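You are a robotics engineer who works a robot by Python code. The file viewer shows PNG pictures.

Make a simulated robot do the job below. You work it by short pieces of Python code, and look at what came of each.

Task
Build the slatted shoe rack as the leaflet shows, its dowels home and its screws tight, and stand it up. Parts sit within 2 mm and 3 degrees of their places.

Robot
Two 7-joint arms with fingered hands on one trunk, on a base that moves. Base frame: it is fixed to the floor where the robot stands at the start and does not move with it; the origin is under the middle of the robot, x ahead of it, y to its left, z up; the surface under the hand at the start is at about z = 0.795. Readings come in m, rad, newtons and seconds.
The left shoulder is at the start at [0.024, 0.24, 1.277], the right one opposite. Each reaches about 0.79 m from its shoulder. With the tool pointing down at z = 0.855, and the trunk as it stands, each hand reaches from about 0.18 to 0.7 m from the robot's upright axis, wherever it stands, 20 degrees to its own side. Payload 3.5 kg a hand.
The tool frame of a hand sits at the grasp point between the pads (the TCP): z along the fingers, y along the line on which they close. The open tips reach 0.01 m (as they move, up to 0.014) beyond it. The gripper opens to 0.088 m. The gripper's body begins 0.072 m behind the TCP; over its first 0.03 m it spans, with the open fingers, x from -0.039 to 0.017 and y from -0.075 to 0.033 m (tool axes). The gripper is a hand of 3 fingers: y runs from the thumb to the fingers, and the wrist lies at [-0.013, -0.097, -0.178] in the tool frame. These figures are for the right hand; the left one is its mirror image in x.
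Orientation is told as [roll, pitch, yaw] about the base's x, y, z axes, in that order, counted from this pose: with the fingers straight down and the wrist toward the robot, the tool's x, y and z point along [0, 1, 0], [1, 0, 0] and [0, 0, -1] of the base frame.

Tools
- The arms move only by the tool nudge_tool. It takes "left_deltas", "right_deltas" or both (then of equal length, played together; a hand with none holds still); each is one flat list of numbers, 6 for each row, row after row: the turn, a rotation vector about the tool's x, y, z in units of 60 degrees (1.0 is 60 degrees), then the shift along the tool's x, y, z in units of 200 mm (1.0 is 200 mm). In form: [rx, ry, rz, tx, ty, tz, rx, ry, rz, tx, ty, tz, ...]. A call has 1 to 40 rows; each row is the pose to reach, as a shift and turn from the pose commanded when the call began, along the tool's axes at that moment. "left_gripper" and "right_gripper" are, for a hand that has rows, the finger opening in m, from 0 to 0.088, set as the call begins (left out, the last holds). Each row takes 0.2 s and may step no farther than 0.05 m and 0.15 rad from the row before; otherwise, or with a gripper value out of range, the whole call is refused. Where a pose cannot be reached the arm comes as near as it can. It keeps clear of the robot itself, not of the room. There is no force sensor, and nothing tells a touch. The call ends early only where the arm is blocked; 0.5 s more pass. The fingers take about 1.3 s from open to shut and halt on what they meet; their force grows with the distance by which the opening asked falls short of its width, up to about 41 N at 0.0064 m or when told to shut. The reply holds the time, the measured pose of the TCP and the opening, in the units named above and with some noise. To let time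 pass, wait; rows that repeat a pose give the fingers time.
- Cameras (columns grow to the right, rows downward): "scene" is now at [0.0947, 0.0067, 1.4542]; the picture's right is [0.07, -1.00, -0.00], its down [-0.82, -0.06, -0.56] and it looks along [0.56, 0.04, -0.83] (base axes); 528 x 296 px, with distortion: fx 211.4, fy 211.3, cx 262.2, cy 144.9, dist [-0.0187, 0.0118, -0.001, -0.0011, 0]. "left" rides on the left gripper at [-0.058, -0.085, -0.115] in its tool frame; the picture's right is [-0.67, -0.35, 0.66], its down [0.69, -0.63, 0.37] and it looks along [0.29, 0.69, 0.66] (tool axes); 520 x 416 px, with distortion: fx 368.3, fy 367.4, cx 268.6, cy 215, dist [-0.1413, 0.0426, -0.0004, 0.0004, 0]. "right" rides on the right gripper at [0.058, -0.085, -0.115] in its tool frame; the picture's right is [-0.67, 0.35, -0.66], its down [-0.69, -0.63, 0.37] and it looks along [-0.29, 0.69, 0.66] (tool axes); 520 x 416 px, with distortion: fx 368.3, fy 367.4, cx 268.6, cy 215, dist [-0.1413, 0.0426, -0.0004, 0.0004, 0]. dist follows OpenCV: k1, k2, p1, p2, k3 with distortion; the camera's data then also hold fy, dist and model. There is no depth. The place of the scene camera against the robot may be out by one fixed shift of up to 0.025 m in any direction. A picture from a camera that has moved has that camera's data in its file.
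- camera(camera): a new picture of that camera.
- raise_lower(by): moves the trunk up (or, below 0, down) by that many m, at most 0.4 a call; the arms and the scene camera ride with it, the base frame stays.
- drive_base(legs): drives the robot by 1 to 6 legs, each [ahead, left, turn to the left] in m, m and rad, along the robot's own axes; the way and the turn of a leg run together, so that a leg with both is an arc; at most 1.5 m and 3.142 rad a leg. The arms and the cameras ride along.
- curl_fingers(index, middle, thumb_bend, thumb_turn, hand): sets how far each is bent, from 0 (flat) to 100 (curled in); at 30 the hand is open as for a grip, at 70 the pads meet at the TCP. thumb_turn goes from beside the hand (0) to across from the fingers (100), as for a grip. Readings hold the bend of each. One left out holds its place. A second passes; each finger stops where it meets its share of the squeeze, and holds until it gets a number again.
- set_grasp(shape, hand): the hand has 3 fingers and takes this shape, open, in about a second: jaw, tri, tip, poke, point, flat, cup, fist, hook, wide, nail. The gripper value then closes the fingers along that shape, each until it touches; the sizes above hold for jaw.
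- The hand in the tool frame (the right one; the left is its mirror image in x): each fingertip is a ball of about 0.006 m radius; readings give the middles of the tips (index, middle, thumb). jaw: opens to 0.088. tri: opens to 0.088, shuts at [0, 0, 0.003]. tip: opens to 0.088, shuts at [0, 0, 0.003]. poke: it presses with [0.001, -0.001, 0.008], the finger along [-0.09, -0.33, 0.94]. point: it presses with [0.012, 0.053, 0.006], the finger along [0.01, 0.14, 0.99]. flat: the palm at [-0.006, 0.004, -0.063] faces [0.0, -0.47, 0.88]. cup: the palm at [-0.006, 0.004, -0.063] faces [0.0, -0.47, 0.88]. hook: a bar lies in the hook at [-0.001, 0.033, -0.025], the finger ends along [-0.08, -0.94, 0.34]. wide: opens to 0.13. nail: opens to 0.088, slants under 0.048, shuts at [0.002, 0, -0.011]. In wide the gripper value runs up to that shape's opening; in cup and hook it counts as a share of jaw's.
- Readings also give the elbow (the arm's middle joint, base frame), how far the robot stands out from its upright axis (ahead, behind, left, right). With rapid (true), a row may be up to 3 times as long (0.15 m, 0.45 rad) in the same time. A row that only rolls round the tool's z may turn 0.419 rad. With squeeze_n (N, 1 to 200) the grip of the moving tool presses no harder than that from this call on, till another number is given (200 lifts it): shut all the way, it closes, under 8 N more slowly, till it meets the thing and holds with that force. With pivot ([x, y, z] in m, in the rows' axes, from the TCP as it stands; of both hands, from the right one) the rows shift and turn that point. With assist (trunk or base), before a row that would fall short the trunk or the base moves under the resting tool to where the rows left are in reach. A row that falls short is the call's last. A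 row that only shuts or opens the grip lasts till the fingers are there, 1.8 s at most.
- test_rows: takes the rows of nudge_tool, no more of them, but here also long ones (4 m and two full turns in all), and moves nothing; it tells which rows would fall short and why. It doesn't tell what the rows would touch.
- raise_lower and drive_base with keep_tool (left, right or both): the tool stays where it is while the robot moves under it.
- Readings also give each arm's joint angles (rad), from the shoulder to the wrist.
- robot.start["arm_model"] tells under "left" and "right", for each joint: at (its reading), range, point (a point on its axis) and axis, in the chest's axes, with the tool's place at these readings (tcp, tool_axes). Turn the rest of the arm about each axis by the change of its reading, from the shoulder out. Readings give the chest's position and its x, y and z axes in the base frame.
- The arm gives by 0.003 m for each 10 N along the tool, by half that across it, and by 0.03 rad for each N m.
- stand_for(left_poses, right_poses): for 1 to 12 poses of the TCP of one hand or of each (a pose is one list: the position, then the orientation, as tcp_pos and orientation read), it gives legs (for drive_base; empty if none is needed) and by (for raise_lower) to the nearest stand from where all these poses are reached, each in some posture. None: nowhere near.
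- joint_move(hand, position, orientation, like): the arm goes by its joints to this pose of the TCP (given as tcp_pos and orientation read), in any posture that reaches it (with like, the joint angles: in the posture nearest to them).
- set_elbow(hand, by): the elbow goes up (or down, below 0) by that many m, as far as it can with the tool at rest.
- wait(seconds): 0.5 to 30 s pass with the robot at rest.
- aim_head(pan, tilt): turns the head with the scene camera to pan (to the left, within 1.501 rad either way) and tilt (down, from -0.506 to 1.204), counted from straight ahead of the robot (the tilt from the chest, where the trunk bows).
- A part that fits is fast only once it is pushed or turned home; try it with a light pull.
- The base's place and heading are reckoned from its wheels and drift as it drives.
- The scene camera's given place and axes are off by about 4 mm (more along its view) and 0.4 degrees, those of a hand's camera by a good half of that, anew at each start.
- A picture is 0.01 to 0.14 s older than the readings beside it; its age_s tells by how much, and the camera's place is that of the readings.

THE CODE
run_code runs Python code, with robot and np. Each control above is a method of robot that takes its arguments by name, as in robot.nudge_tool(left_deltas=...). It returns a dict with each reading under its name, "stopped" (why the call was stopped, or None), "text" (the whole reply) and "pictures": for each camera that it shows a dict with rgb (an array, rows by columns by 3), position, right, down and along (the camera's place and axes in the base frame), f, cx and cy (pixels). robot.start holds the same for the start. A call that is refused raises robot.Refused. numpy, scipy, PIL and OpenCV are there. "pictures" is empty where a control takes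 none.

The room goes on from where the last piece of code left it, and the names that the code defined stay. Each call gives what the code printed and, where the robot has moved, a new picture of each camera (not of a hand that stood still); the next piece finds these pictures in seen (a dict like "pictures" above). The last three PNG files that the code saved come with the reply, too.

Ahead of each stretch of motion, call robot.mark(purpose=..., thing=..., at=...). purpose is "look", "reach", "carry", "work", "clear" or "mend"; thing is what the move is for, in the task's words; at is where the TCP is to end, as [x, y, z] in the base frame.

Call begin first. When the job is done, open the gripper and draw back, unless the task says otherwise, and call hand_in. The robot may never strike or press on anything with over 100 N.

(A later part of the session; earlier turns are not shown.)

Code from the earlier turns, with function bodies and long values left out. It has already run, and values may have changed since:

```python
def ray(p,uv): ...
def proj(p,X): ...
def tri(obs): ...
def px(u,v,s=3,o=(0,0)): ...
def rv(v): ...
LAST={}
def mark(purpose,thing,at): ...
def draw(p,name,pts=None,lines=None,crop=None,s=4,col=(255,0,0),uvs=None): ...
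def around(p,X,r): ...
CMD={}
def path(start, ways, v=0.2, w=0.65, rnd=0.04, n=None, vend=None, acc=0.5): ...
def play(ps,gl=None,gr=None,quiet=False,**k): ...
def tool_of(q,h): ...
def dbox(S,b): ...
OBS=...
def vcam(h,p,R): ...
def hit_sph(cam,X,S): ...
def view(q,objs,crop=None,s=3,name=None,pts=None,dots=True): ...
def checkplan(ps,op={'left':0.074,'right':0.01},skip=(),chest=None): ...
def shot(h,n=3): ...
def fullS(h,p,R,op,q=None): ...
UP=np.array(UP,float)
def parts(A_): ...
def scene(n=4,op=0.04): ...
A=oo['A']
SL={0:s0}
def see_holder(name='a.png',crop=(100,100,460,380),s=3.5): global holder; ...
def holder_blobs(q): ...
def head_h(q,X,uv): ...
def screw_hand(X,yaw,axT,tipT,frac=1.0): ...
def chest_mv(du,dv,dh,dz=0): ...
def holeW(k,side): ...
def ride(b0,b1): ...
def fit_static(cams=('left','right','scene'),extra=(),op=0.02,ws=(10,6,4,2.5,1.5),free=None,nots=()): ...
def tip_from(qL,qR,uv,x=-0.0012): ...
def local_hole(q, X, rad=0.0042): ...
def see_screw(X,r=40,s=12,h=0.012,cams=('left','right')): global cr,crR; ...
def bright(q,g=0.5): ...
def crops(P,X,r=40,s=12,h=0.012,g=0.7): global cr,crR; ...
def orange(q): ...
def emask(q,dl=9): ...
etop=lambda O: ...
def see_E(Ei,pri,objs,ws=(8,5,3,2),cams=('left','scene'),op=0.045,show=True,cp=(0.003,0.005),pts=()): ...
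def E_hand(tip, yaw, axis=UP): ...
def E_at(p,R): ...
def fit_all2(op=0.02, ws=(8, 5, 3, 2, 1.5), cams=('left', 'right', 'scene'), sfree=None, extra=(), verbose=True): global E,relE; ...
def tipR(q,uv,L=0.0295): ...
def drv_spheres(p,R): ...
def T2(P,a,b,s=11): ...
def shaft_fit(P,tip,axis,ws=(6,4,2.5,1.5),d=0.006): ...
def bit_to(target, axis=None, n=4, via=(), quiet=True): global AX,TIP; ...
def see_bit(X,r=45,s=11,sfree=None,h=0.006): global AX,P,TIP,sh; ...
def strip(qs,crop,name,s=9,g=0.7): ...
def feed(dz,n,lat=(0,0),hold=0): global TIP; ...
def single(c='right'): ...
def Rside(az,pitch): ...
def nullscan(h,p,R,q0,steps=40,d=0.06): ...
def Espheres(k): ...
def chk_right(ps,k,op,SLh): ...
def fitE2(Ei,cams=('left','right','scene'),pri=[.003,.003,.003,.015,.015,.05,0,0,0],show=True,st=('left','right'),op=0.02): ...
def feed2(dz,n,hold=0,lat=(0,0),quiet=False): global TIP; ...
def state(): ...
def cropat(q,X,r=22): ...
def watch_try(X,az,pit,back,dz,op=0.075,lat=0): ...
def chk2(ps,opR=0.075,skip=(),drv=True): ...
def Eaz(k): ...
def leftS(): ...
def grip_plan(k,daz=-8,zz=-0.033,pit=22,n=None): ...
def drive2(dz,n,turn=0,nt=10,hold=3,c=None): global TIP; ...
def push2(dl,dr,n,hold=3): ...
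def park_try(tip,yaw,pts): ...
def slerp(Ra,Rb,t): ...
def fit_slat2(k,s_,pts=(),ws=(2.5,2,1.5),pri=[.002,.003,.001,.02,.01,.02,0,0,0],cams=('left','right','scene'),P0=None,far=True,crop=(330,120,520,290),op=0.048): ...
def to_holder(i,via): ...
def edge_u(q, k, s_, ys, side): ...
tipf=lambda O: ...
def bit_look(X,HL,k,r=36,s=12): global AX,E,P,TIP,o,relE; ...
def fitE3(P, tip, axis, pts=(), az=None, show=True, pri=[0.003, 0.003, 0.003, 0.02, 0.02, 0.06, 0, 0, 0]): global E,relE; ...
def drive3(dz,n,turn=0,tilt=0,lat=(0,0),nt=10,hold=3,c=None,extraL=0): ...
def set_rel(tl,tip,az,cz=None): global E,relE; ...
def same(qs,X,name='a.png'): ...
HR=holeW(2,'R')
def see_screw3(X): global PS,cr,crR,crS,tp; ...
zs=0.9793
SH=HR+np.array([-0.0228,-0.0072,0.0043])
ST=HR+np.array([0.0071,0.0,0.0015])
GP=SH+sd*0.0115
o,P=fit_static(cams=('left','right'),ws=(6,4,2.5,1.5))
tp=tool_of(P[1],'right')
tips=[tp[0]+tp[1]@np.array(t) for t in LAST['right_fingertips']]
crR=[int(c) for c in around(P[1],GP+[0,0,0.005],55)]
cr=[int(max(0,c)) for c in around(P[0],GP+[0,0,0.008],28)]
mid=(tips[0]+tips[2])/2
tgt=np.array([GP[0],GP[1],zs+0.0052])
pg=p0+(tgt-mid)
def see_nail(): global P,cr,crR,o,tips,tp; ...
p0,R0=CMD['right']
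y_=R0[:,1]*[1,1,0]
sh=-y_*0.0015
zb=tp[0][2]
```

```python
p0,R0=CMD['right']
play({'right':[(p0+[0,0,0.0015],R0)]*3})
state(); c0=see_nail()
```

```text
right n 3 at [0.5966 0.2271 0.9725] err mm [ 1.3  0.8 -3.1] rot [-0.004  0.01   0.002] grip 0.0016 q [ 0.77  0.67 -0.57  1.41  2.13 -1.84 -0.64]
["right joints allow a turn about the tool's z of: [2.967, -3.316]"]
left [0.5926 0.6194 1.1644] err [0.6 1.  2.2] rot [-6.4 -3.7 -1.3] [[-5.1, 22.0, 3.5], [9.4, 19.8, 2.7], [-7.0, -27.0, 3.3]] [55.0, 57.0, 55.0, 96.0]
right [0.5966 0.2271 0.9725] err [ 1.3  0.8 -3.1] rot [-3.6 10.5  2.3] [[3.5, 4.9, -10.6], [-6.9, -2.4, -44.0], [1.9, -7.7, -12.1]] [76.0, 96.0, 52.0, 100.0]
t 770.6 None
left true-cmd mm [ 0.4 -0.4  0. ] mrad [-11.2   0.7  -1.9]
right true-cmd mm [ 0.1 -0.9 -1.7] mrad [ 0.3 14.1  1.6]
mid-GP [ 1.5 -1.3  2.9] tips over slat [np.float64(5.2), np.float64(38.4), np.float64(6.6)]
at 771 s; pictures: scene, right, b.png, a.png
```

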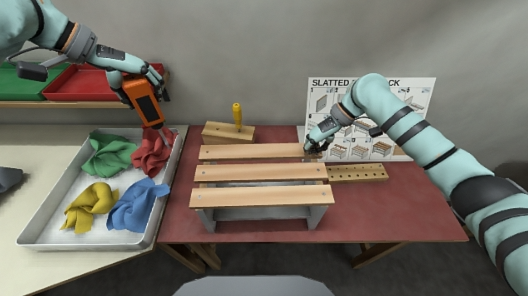

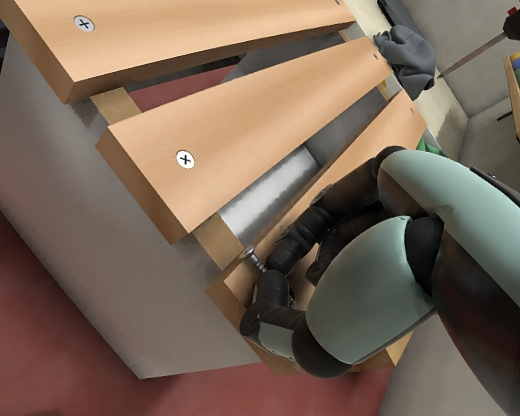

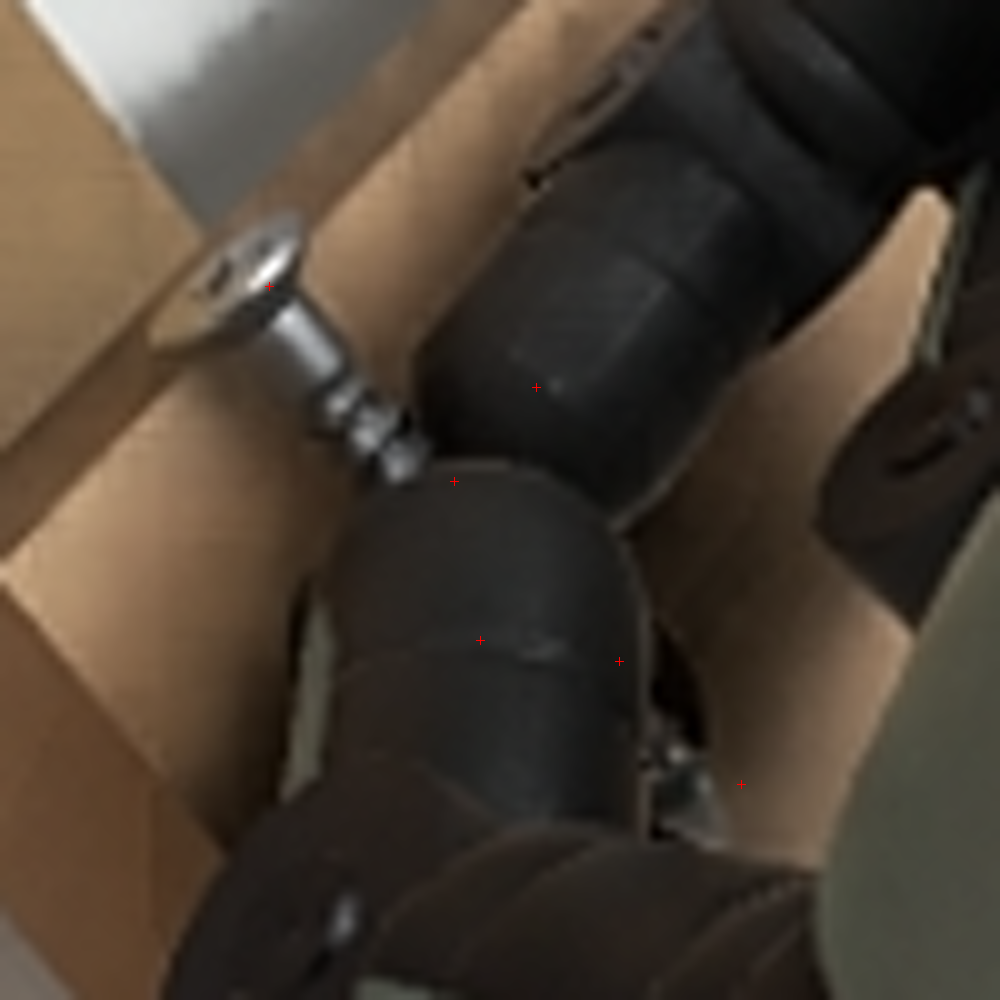

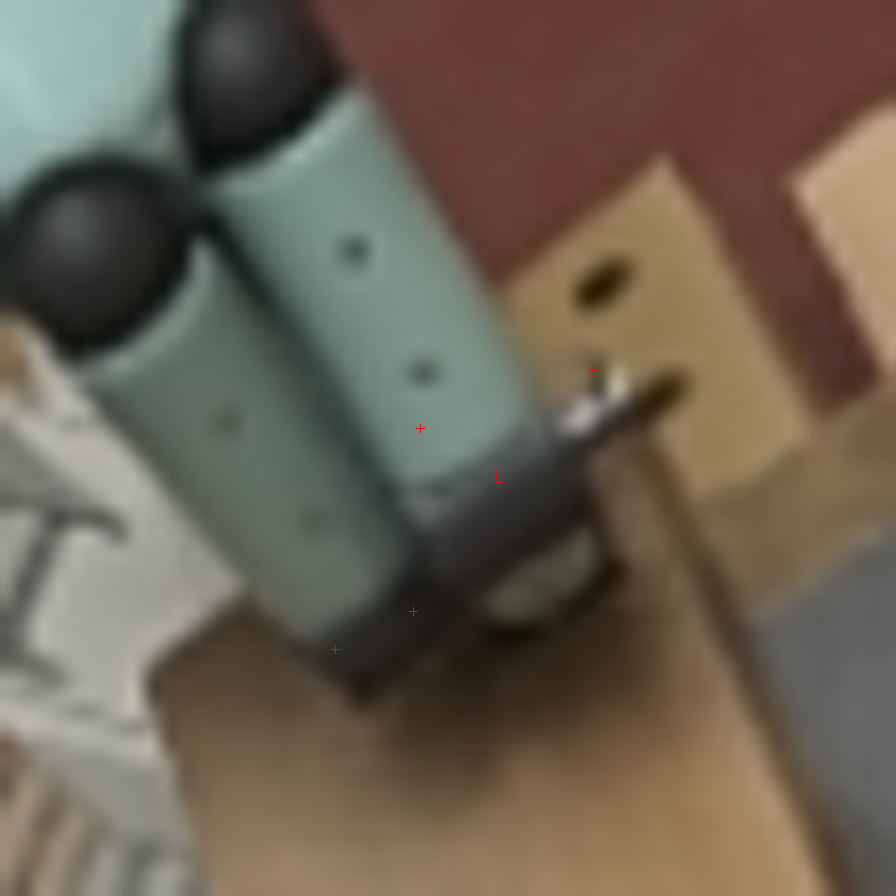

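```python
p0,R0=CMD['right']
play({'right':[(p0+[0,0,z],R0) for z in (0.005,0.012)]})
state(); c0=see_nail()
```

```text
right n 2 at [0.5951 0.2258 0.9844] err mm [-0.3  0.4 -1.4] rot [-0.005  0.01   0.   ] grip 0.0004 q [ 0.78  0.69 -0.58  1.43  2.15 -1.85 -0.61]
["right joints allow a turn about the tool's z of: [2.967, -3.491]"]
left [0.5929 0.6193 1.1643] err [0.5 1.2 2.1] rot [-6.4 -3.7 -1.3] [[-5.1, 22.0, 3.5], [9.4, 19.8, 2.7], [-7.0, -27.0, 3.3]] [55.0, 57.0, 55.0, 96.0]
right [0.5951 0.2258 0.9844] err [-0.3  0.4 -1.4] rot [-4.5 10.2  0.3] [[3.5, 4.9, -10.6], [-7.0, -2.8, -46.6], [1.9, -7.7, -12.1]] [75.0, 99.0, 52.0, 100.0]
t 771.6 None
left true-cmd mm [ 0.  -0.4  0.1] mrad [-10.5   0.8  -1.6]
right true-cmd mm [-0.4 -0.8 -1.1] mrad [-1.1 14.2  1.7]
mid-GP [ 1.1 -2.1 13.8] tips over slat [np.float64(16.1), np.float64(51.9), np.float64(17.5)]
at 772 s; pictures: scene, right, b.png, a.png
```

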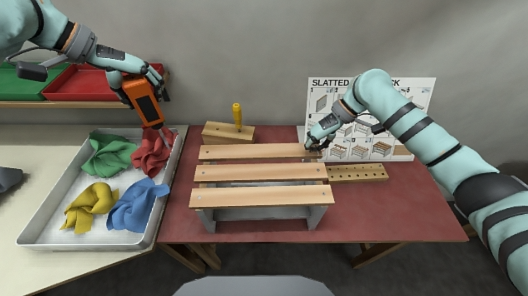

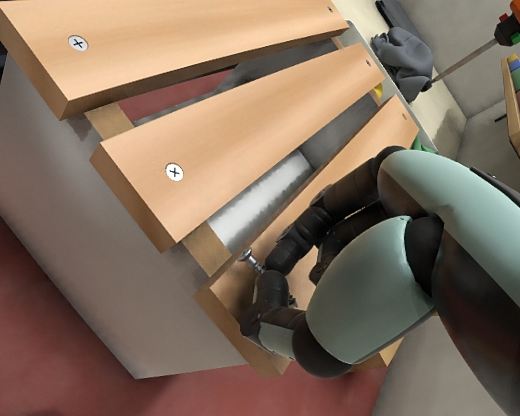

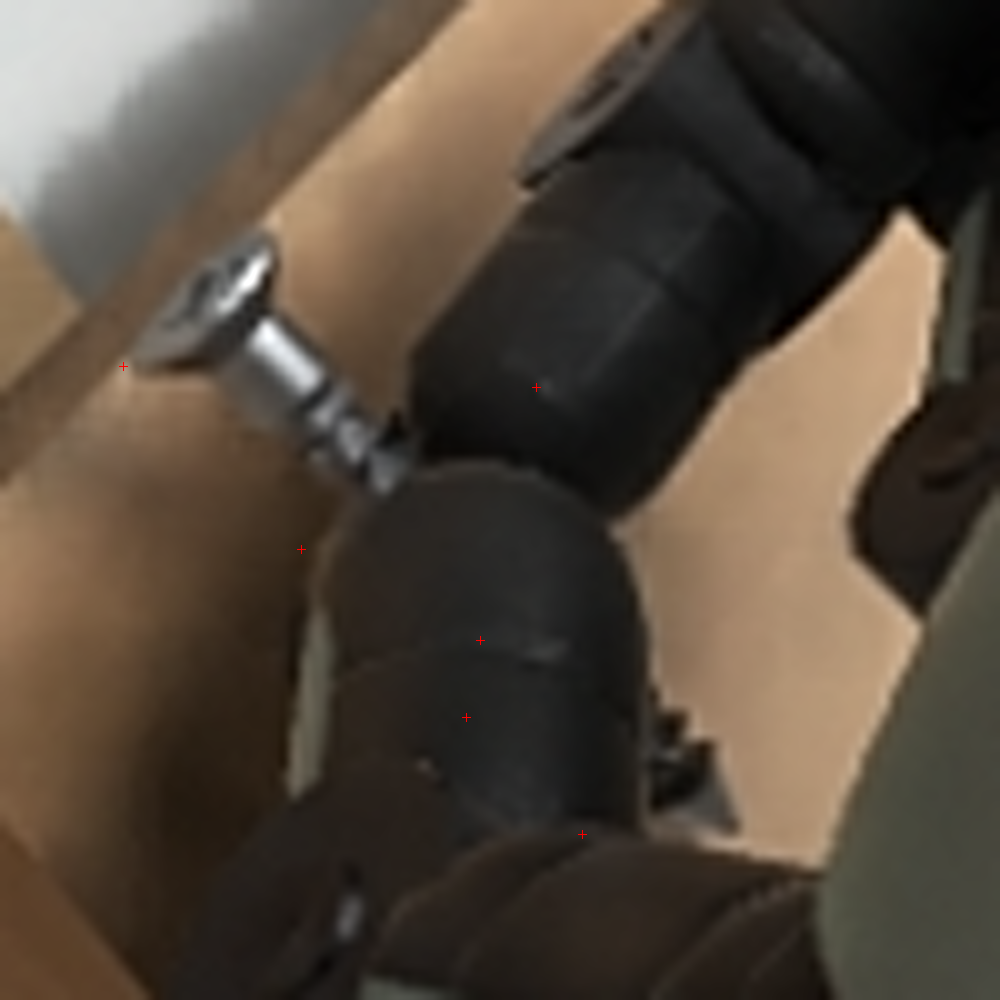

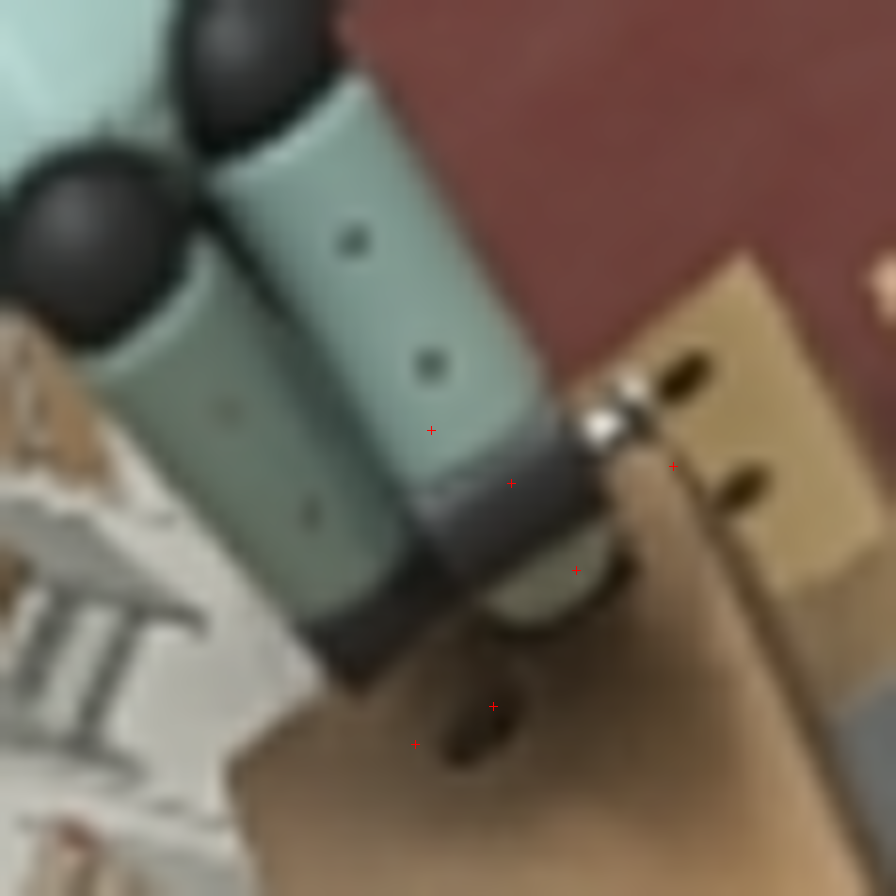

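```python
hW=tri([(P[0],px(632,402,s=16,o=cr[:2])),(P[1],px(203,299,s=10,o=crR[:2]))]); print(hW)
hT=(hW[0]-tp[0])@tp[1]; print('head',hT*1e3)
def ray_tool(q,uv,tp): return (q['position']-tp[0])@tp[1],ray(q,uv)[0]@tp[1]
o1,d1=ray_tool(P[1],px(203,299,s=10,o=crR[:2]),tp); o2,d2=ray_tool(P[1],px(742,835,s=10,o=crR[:2]),tp)
for z in (-0.009,-0.007,-0.005,-0.003,-0.001):
    print(z,((o1+d1*(z-o1[2])/d1[2])*1e3).round(1),((o2+d2*(z-o2[2])/d2[2])*1e3).round(1))
Pk=P; crRk=crR
o,Pq=fit_slat2(2,SL[2].copy(),pri=[.002,.003,.0002,.001,.003,.02,0,0,0],far=False,crop=(320,120,520,290),op=0.01)
```

```text
(array([0.5797, 0.2214, 0.9904]), [0.0003, 0.0003])
head [15.5783  0.5964 -5.4686]
-0.009 [17.4 -2.3 -9. ] [-14.9  -3.5  -9. ]
-0.007 [16.5 -0.6 -7. ] [-16.3  -1.9  -7. ]
-0.005 [15.7  1.  -5. ] [-17.8  -0.3  -5. ]
-0.003 [14.9  2.6 -3. ] [-19.2   1.3  -3. ]
-0.001 [14.   4.3 -1. ] [-20.7   3.   -1. ]
left hole [ 0.57 -0.95  0.05] right hole [ 1.67 -0.91  0.01] rot [ 0.2 -2.4  3.7]
at 772 s; pictures: a.png, b.png
```

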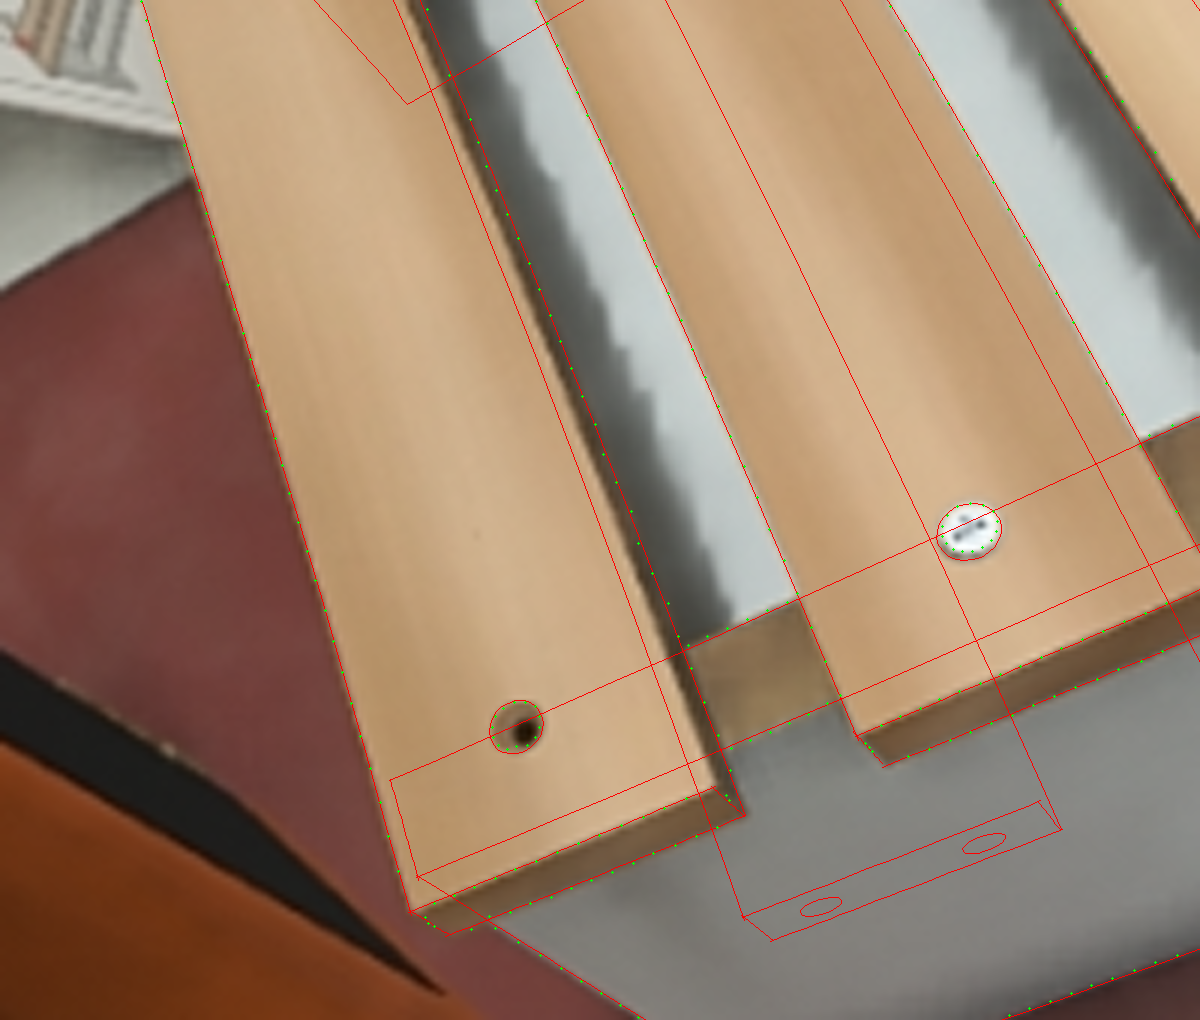

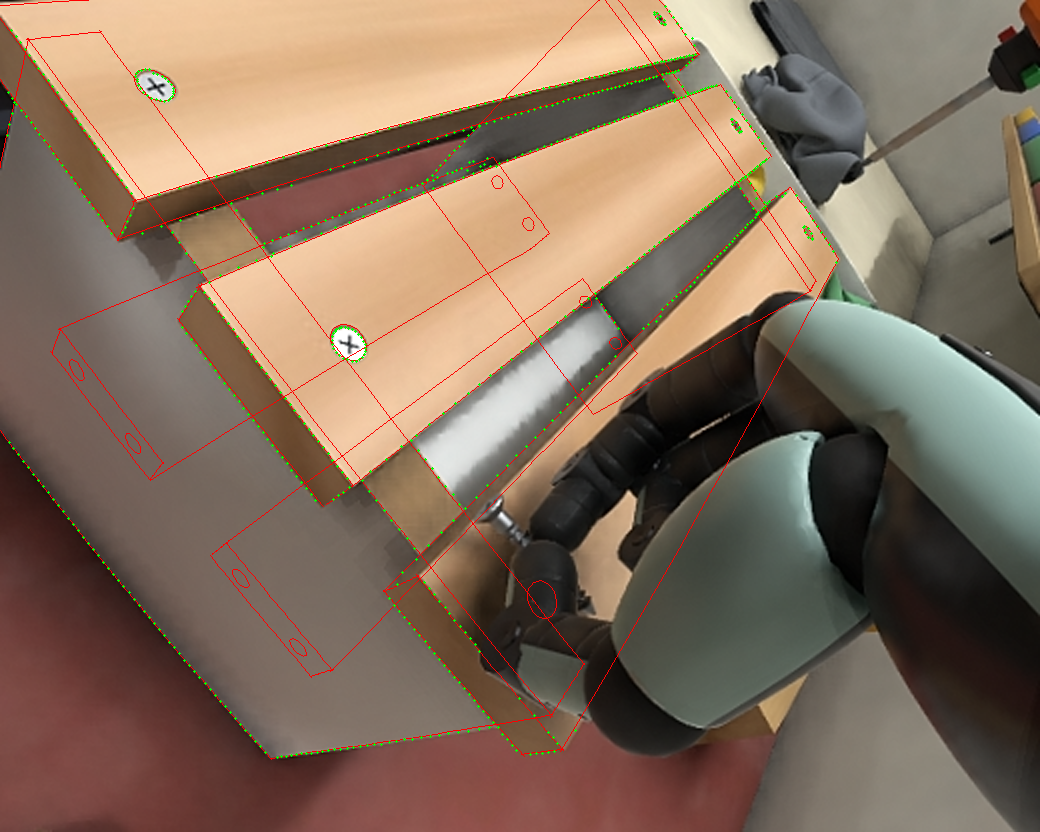

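```python
SL[2]=o['s2']; OBS['s2']=(SL[2].p.copy(),OBS['s1'][1],SL[2].R.copy())
X=SL[2].W([0,-0.149,0.0069]); print(X)
hd=np.array([0.0156,0.0006,-0.0055]); tipT=np.array([-0.0154,-0.003,-0.0083]); ax=(tipT-hd)/np.linalg.norm(tipT-hd)
R=Rside(85,0); a=R@ax; w=np.cross(a,-UP); Rt=rv(w/np.linalg.norm(w)*np.arccos(a@-UP)*0.7)@R
pt=X+[0,0,0.013]-Rt@tipT
p0,R0=CMD['right']
pth=path(CMD['right'],[(p0+[0.002,0,0.03],slerp(R0,Rt,0.12)),(pt+[0,0,0.012],slerp(R0,Rt,0.85)),(pt,Rt)],v=0.12,w=0.55,rnd=0.04)
ps={'right':pth}
checkplan(ps,op={'left':0.04,'right':0.002})
MID=np.array([[-0.0085,0.018,-0.019,0.009],[-0.0075,-0.003,-0.025,0.008],[0.002,-0.03,-0.018,0.009],[0.004,0.02,-0.02,0.009]])
print([(int(((p+R_@tipT)[2]-zs)*1e3),int(dbox(np.c_[p+MID[:,:3]@R_.T,MID[:,3]],OBS['s2']).min()*1e3)) for p,R_ in pth])
cl=vcam('left',*CMD['left']); print(hit_sph(cl['position'],np.array([X,X+[0,0,0.013],X+[0,0,0.04]]),fullS('right',pt,Rt,0.002)))
c=vcam('right',pt,Rt); print(proj(c,np.array([X,X+[0,0,0.013]])))
```

```text
[0.605  0.2283 0.9788]
right ik err 0.0 max dq [0.04 0.02 0.02 0.04 0.06 0.09 0.04] end [ 0.15  0.5  -0.25  1.52  2.52 -0.72 -0.07] [(-2, 's2'), (5, 's2'), (15, 's2'), (23, 's2'), (26, 's2'), (26, 's2'), (26, 's2'), (26, 's2'), (26, 's2'), (26, 's2'), (27, 's2'), (27, 's2'), (27, 's2'), (27, 's2'), (27, 's2'), (27, 's2'), (27, 's2'), (27, 's2'), (26, 's2'), (24, 's2'), (21, 's2'), (17, 's2'), (14, 's2'), (13, 's2')]
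every row is in reach
[(15, 18), (21, 24), (31, 33), (37, 38), (39, 40), (38, 38), (37, 36), (36, 35), (35, 33), (34, 32), (33, 30), (32, 29), (31, 28), (30, 27), (29, 27), (28, 26), (27, 27), (26, 27), (25, 27), (23, 24), (19, 20), (15, 15), (13, 12), (12, 11)]
[False False False]
[[318.3536 327.244 ]
 [297.7548 307.2606]]
at 772 s; pictures: scene
```

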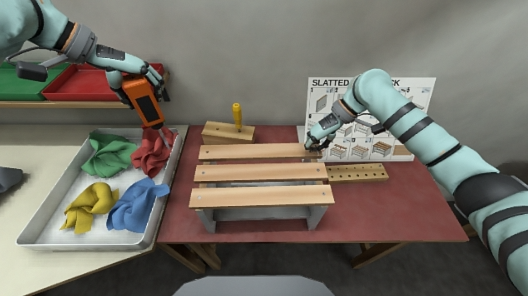

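```python
mark('mend','dropped screw',pt)
play(ps)
state()
def see_screw4(X,r=26):
    global cr,crR,tp,P
    o,P=fit_static(cams=('left','right'),ws=(6,4,2.5,1.5))
    tp=tool_of(P[1],'right')
    pts=[X,X+[0,0,0.01],X+[0,0,0.02],tp[0]+tp[1]@tipT,tp[0]+tp[1]@hd]
    ql=shot('left',8)
    for a_ in('position','right','down','along'): ql[a_]=P[0][a_]
    cr=[int(max(0,c)) for c in around(P[0],X+[0,0,0.018],r)]; draw(ql,'a.png',crop=cr,s=18,pts=pts)
    crR=[215,225,335,345]; draw(P[1],'b.png',crop=crR,s=9,pts=pts)
    print('model tip',((pts[3]-X)*1e3).round(1),'head',((pts[4]-X)*1e3).round(1))
see_screw4(X)
```

```text
right n 24 at [0.6087 0.2379 1.0072] err mm [ 1.3  2.5 -0.7] rot [0.001 0.007 0.001] grip 0.0001 q [ 0.15  0.5  -0.25  1.53  2.5  -0.72 -0.05]
["right joints allow a turn about the tool's z of: [2.443, -1.222]"]
left [0.5931 0.619  1.1643] err [0.7 1.3 2. ] rot [-5.5 -3.3 -1.3] [[-5.1, 22.0, 3.5], [10.5, 20.7, 3.0], [-7.0, -27.0, 3.3]] [55.0, 57.0, 55.0, 96.0]
right [0.6087 0.2379 1.0072] err [ 1.3  2.5 -0.7] rot [0.9 6.6 0.5] [[3.5, 4.9, -10.6], [-7.0, -2.8, -46.6], [1.9, -7.7, -12.1]] [76.0, 99.0, 52.0, 100.0]
t 776.9 None
left true-cmd mm [-0.7 -0.4  0.7] mrad [-9.7 -4.1 -1.7]
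right true-cmd mm [ 2.2  1.8 -2.1] mrad [6.3 3.3 9.8]
model tip [ 2.2  1.9 10.8] head [ 3.4  2.4 42.1]
at 777 s; pictures: scene, right, a.png, b.png
```

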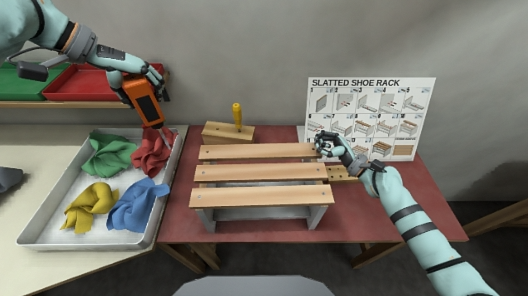

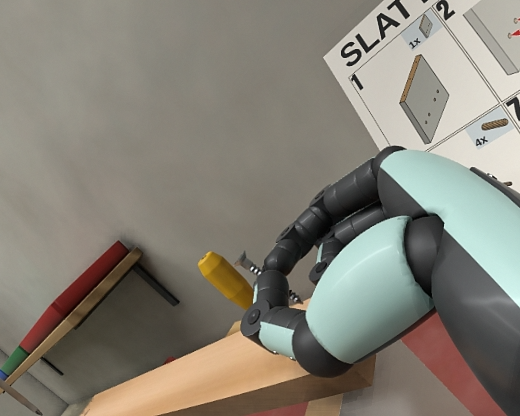

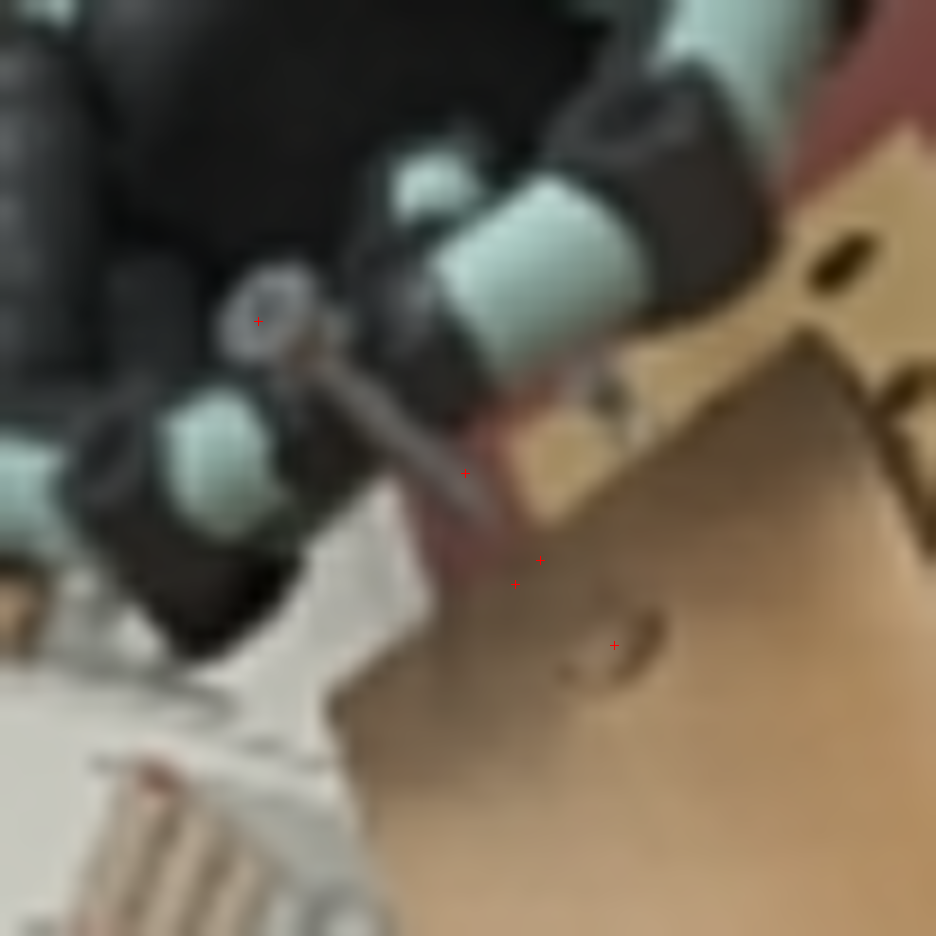

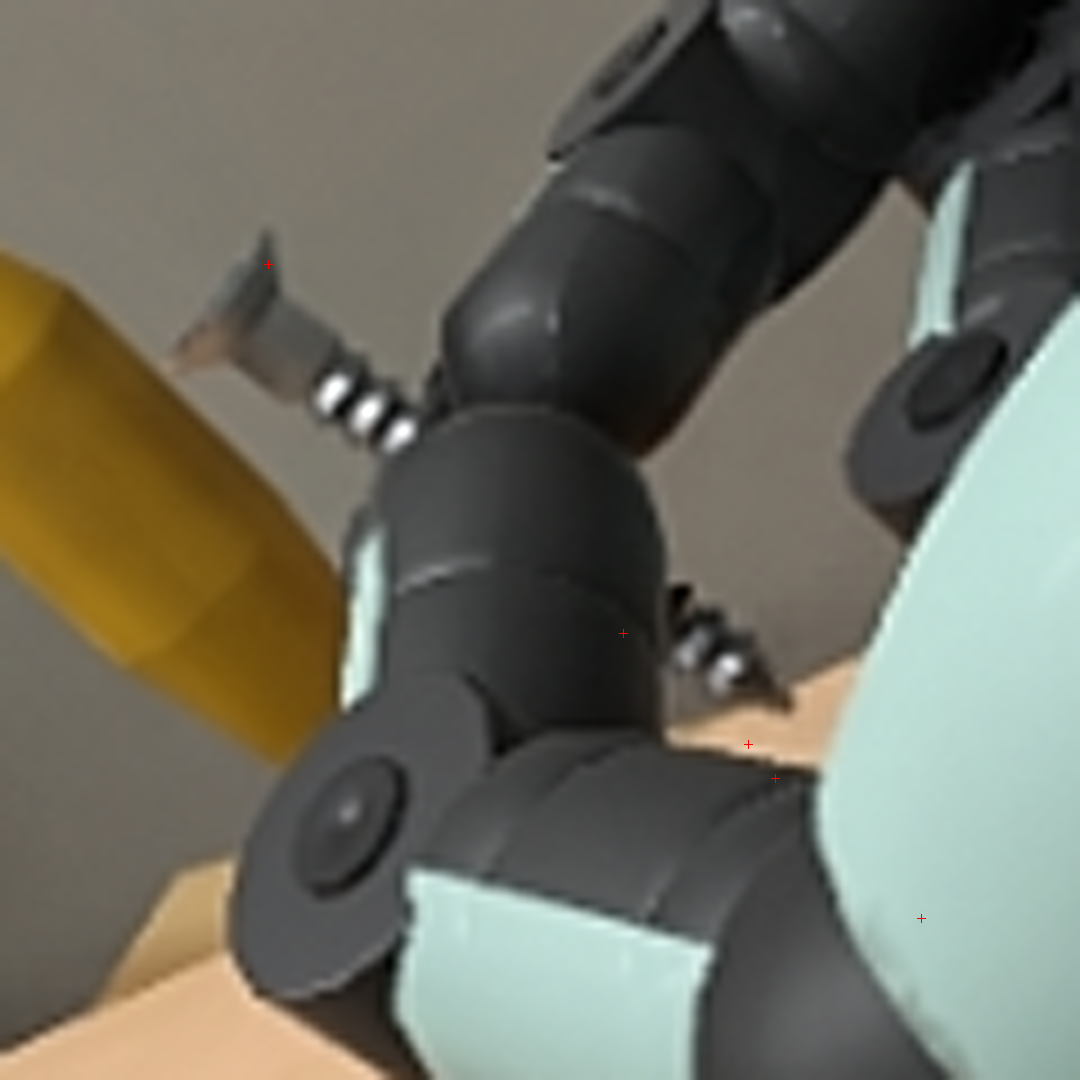

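```python
def tri_screw(hl,hr,tl,tr):
    global hd,tipT,ax
    H=tri([(P[0],px(*hl,s=18,o=cr[:2])),(P[1],px(*hr,s=9,o=crR[:2]))]); T=tri([(P[0],px(*tl,s=18,o=cr[:2])),(P[1],px(*tr,s=9,o=crR[:2]))])
    hd=(H[0]-tp[0])@tp[1]; tipT=(T[0]-tp[0])@tp[1]; ax=(tipT-hd)/np.linalg.norm(tipT-hd)
    print('head',((H[0]-X)*1e3).round(1),H[1],'tip',((T[0]-X)*1e3).round(1),T[1],'len',np.linalg.norm(tipT-hd).round(4))
    print('tool: head',(hd*1e3).round(1),'tip',(tipT*1e3).round(1),'axis W',(tp[1]@ax).round(3))
tri_screw((268,312),(222,305),(498,528),(793,712))
print(tri([(P[0],px(205,655,s=18,o=cr[:2])),(P[1],px(905,470,s=9,o=crR[:2]))]))
ql=shot('left',6); draw(ql,'a.png',crop=(290,0,380,80),s=12)
qs=scene(8,0.005); draw(qs,'b.png',crop=(295,120,355,170),s=18)
```

```text
head [ 1.8  4.1 42.8] [0.0005, 0.0005] tip [ 1.2 -2.9 12.4] [0.0004, 0.0004] len 0.0311
tool: head [16.2 -1.1 -3.9] tip [-13.4  -3.4 -13. ] axis W [-0.017 -0.226 -0.974]
(array([0.6268, 0.2248, 0.9933]), [0.0049, 0.0049])
at 777 s; pictures: a.png, b.png
```

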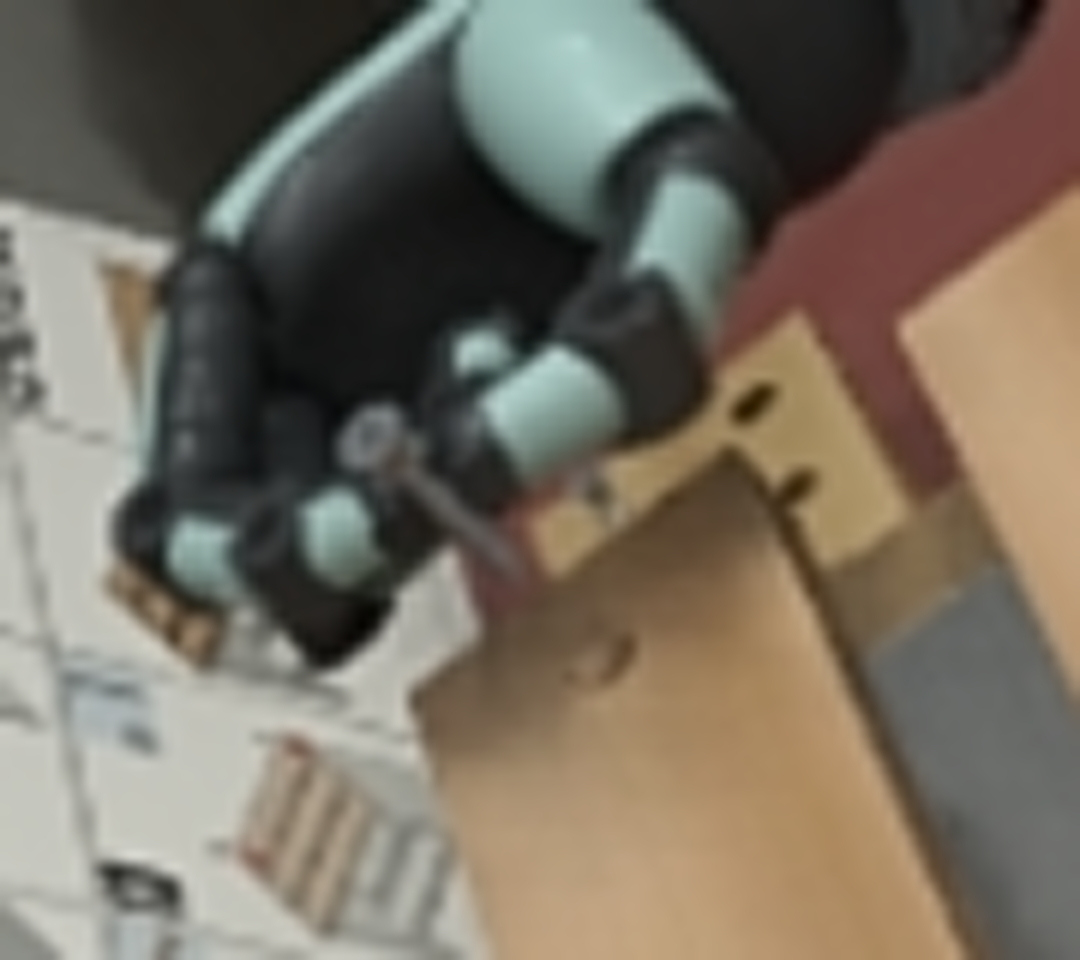

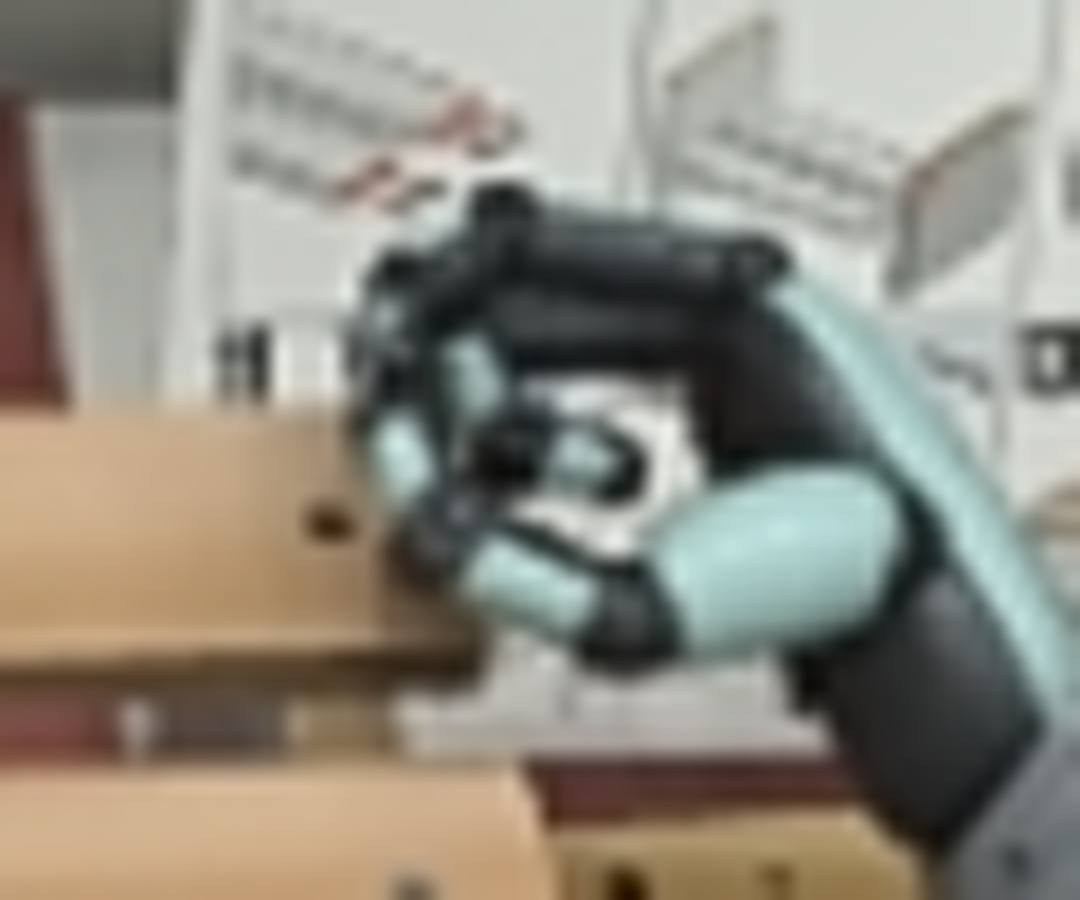

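```python
p0,R0=CMD['right']; T=tp[0]+tp[1]@tipT
dv=X+[0,0.0005,0.0037]-T; print(dv*1e3)
play({'right':[(p0+dv*f,R0) for f in (0.4,0.8,1.0)]})
state(); see_screw4(X)
```

```text
[-1.2457  3.4037 -8.7338]
right n 3 at [0.6058 0.2417 0.999 ] err mm [-2.5  1.1  1.9] rot [-0.001  0.007  0.   ] grip 0.0001 q [ 0.14  0.48 -0.24  1.51  2.5  -0.74 -0.07]
["right joints allow a turn about the tool's z of: [2.443, -1.222]"]
left [0.5929 0.6191 1.1643] err [1.2 1.8 1.3] rot [-6.4 -3.7 -1.3] [[-4.1, 22.4, 3.5], [10.5, 20.7, 3.0], [-7.0, -27.0, 3.3]] [55.0, 57.0, 55.0, 96.0]
right [0.6058 0.2417 0.999 ] err [-2.5  1.1  1.9] rot [-1.1  6.8  0.4] [[3.7, 3.3, -10.6], [-6.8, -3.0, -48.4], [1.9, -7.7, -12.1]] [76.0, 99.0, 52.0, 100.0]
t 778.0 None
left true-cmd mm [-0.1 -0.   0.1] mrad [-9.5 -3.6 -1.6]
right true-cmd mm [-2.9 -2.1  1.2] mrad [ 1. 14.  3.]
model tip [-3.1 -1.7  5. ] head [-2.2  5.5 35.3]
at 778 s; pictures: scene, right, a.png, b.png
```

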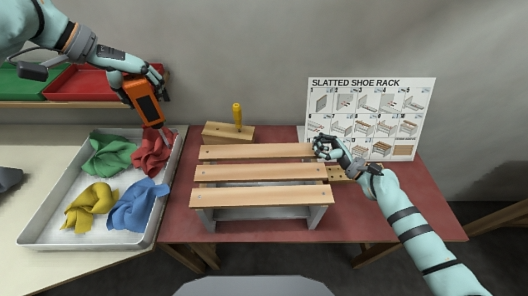

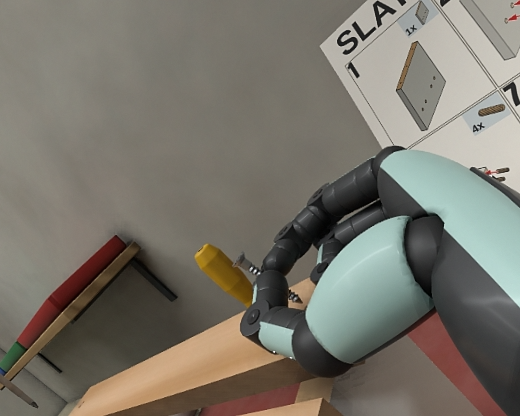

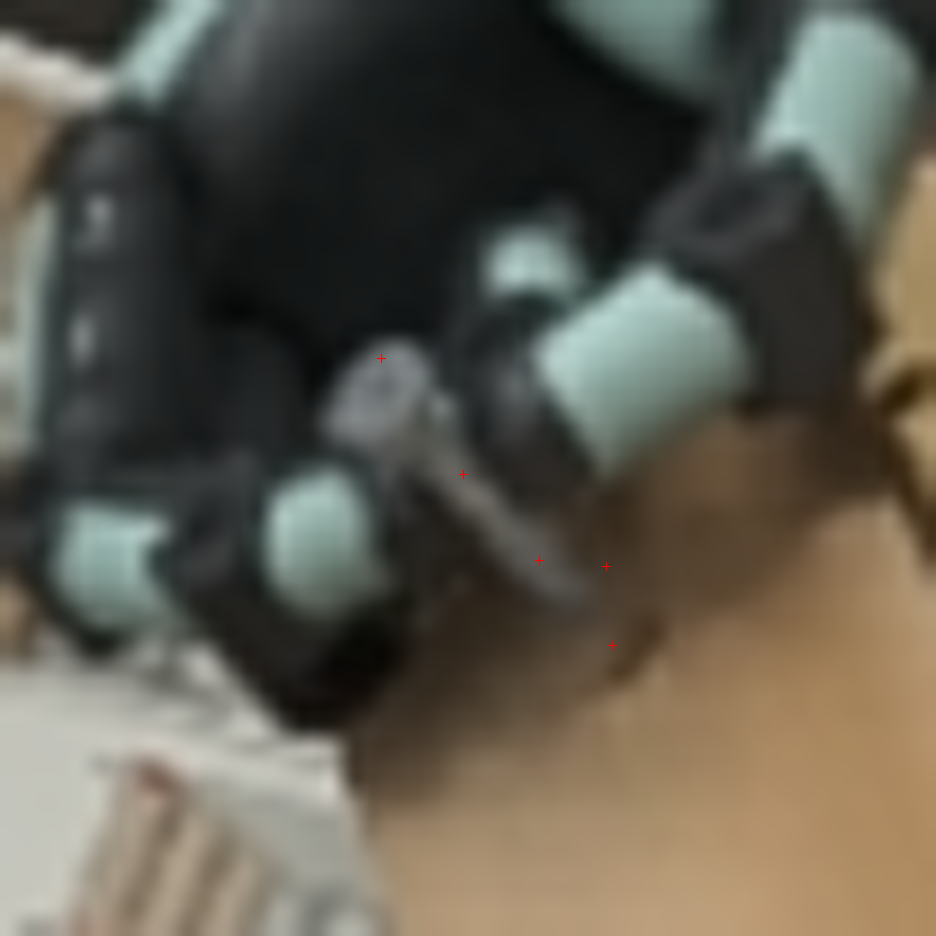

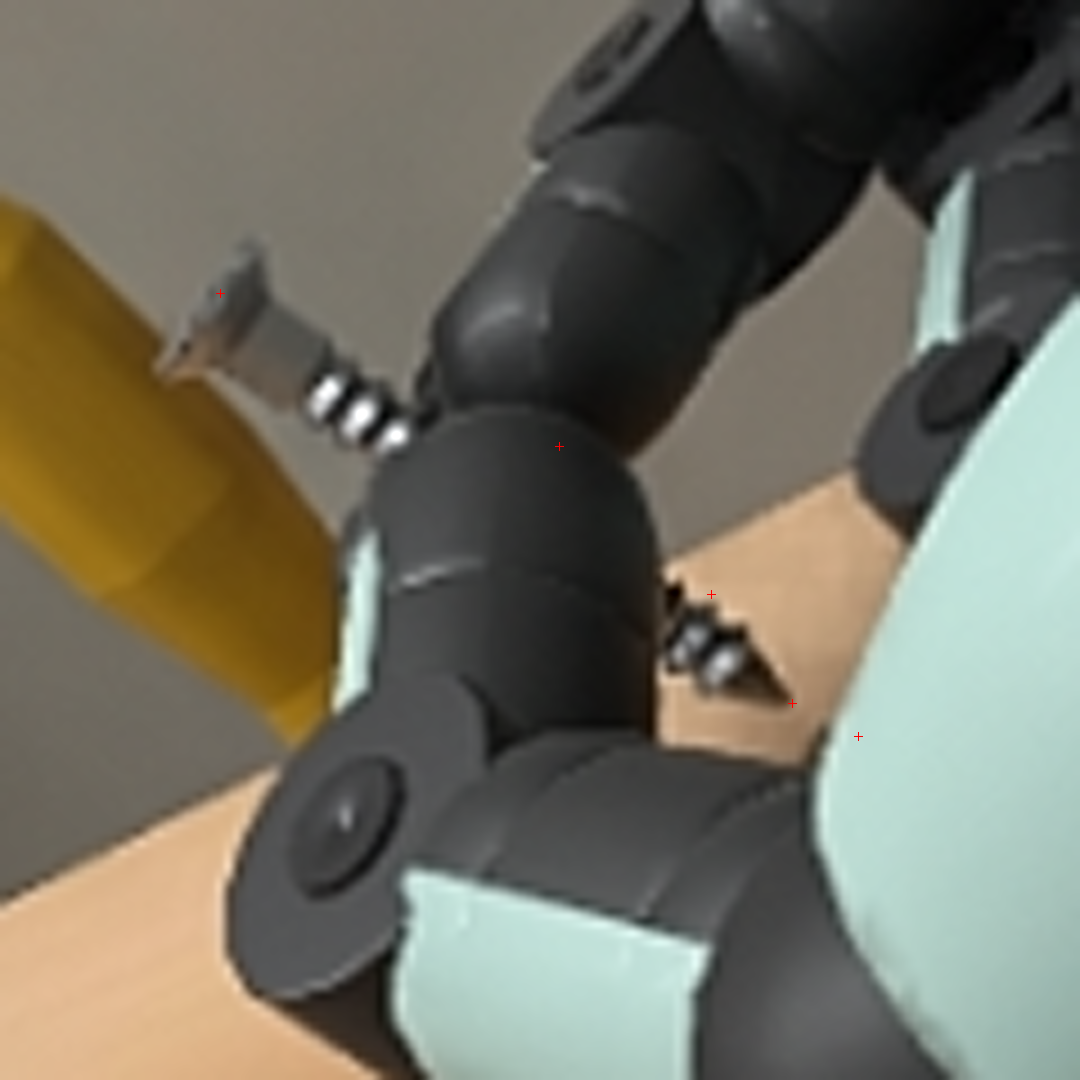

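```python
qr=shot('right',6); qr0={k_:qr[k_].copy() for k_ in('position','right','down','along')}
for a_ in('position','right','down','along'): qr[a_]=P[1][a_]
oo={**parts(A),**{s_.name:s_ for s_ in SL.values()}}
view(P[1],oo,crop=(200,260,400,416),s=6,name='b.png')
draw(qr,'a.png',crop=(260,340,380,416),s=10)
o1,d1=ray_tool(P[1],px(968,378,s=9,o=crR[:2]),tp)
for x in (-0.002,-0.0005,0.001): print(((o1+d1*(x-o1[0])/d1[0])*1e3).round(1))
print('fit-raw',(P[1]['position']-qr0['position'])*1e3)
```

```text
[ -2.   -0.8 -32. ]
[ -0.5  -2.9 -33.9]
[  1.   -5.  -35.8]
fit-raw [1.6209 1.3949 2.8103]
at 778 s; pictures: b.png, a.png
```

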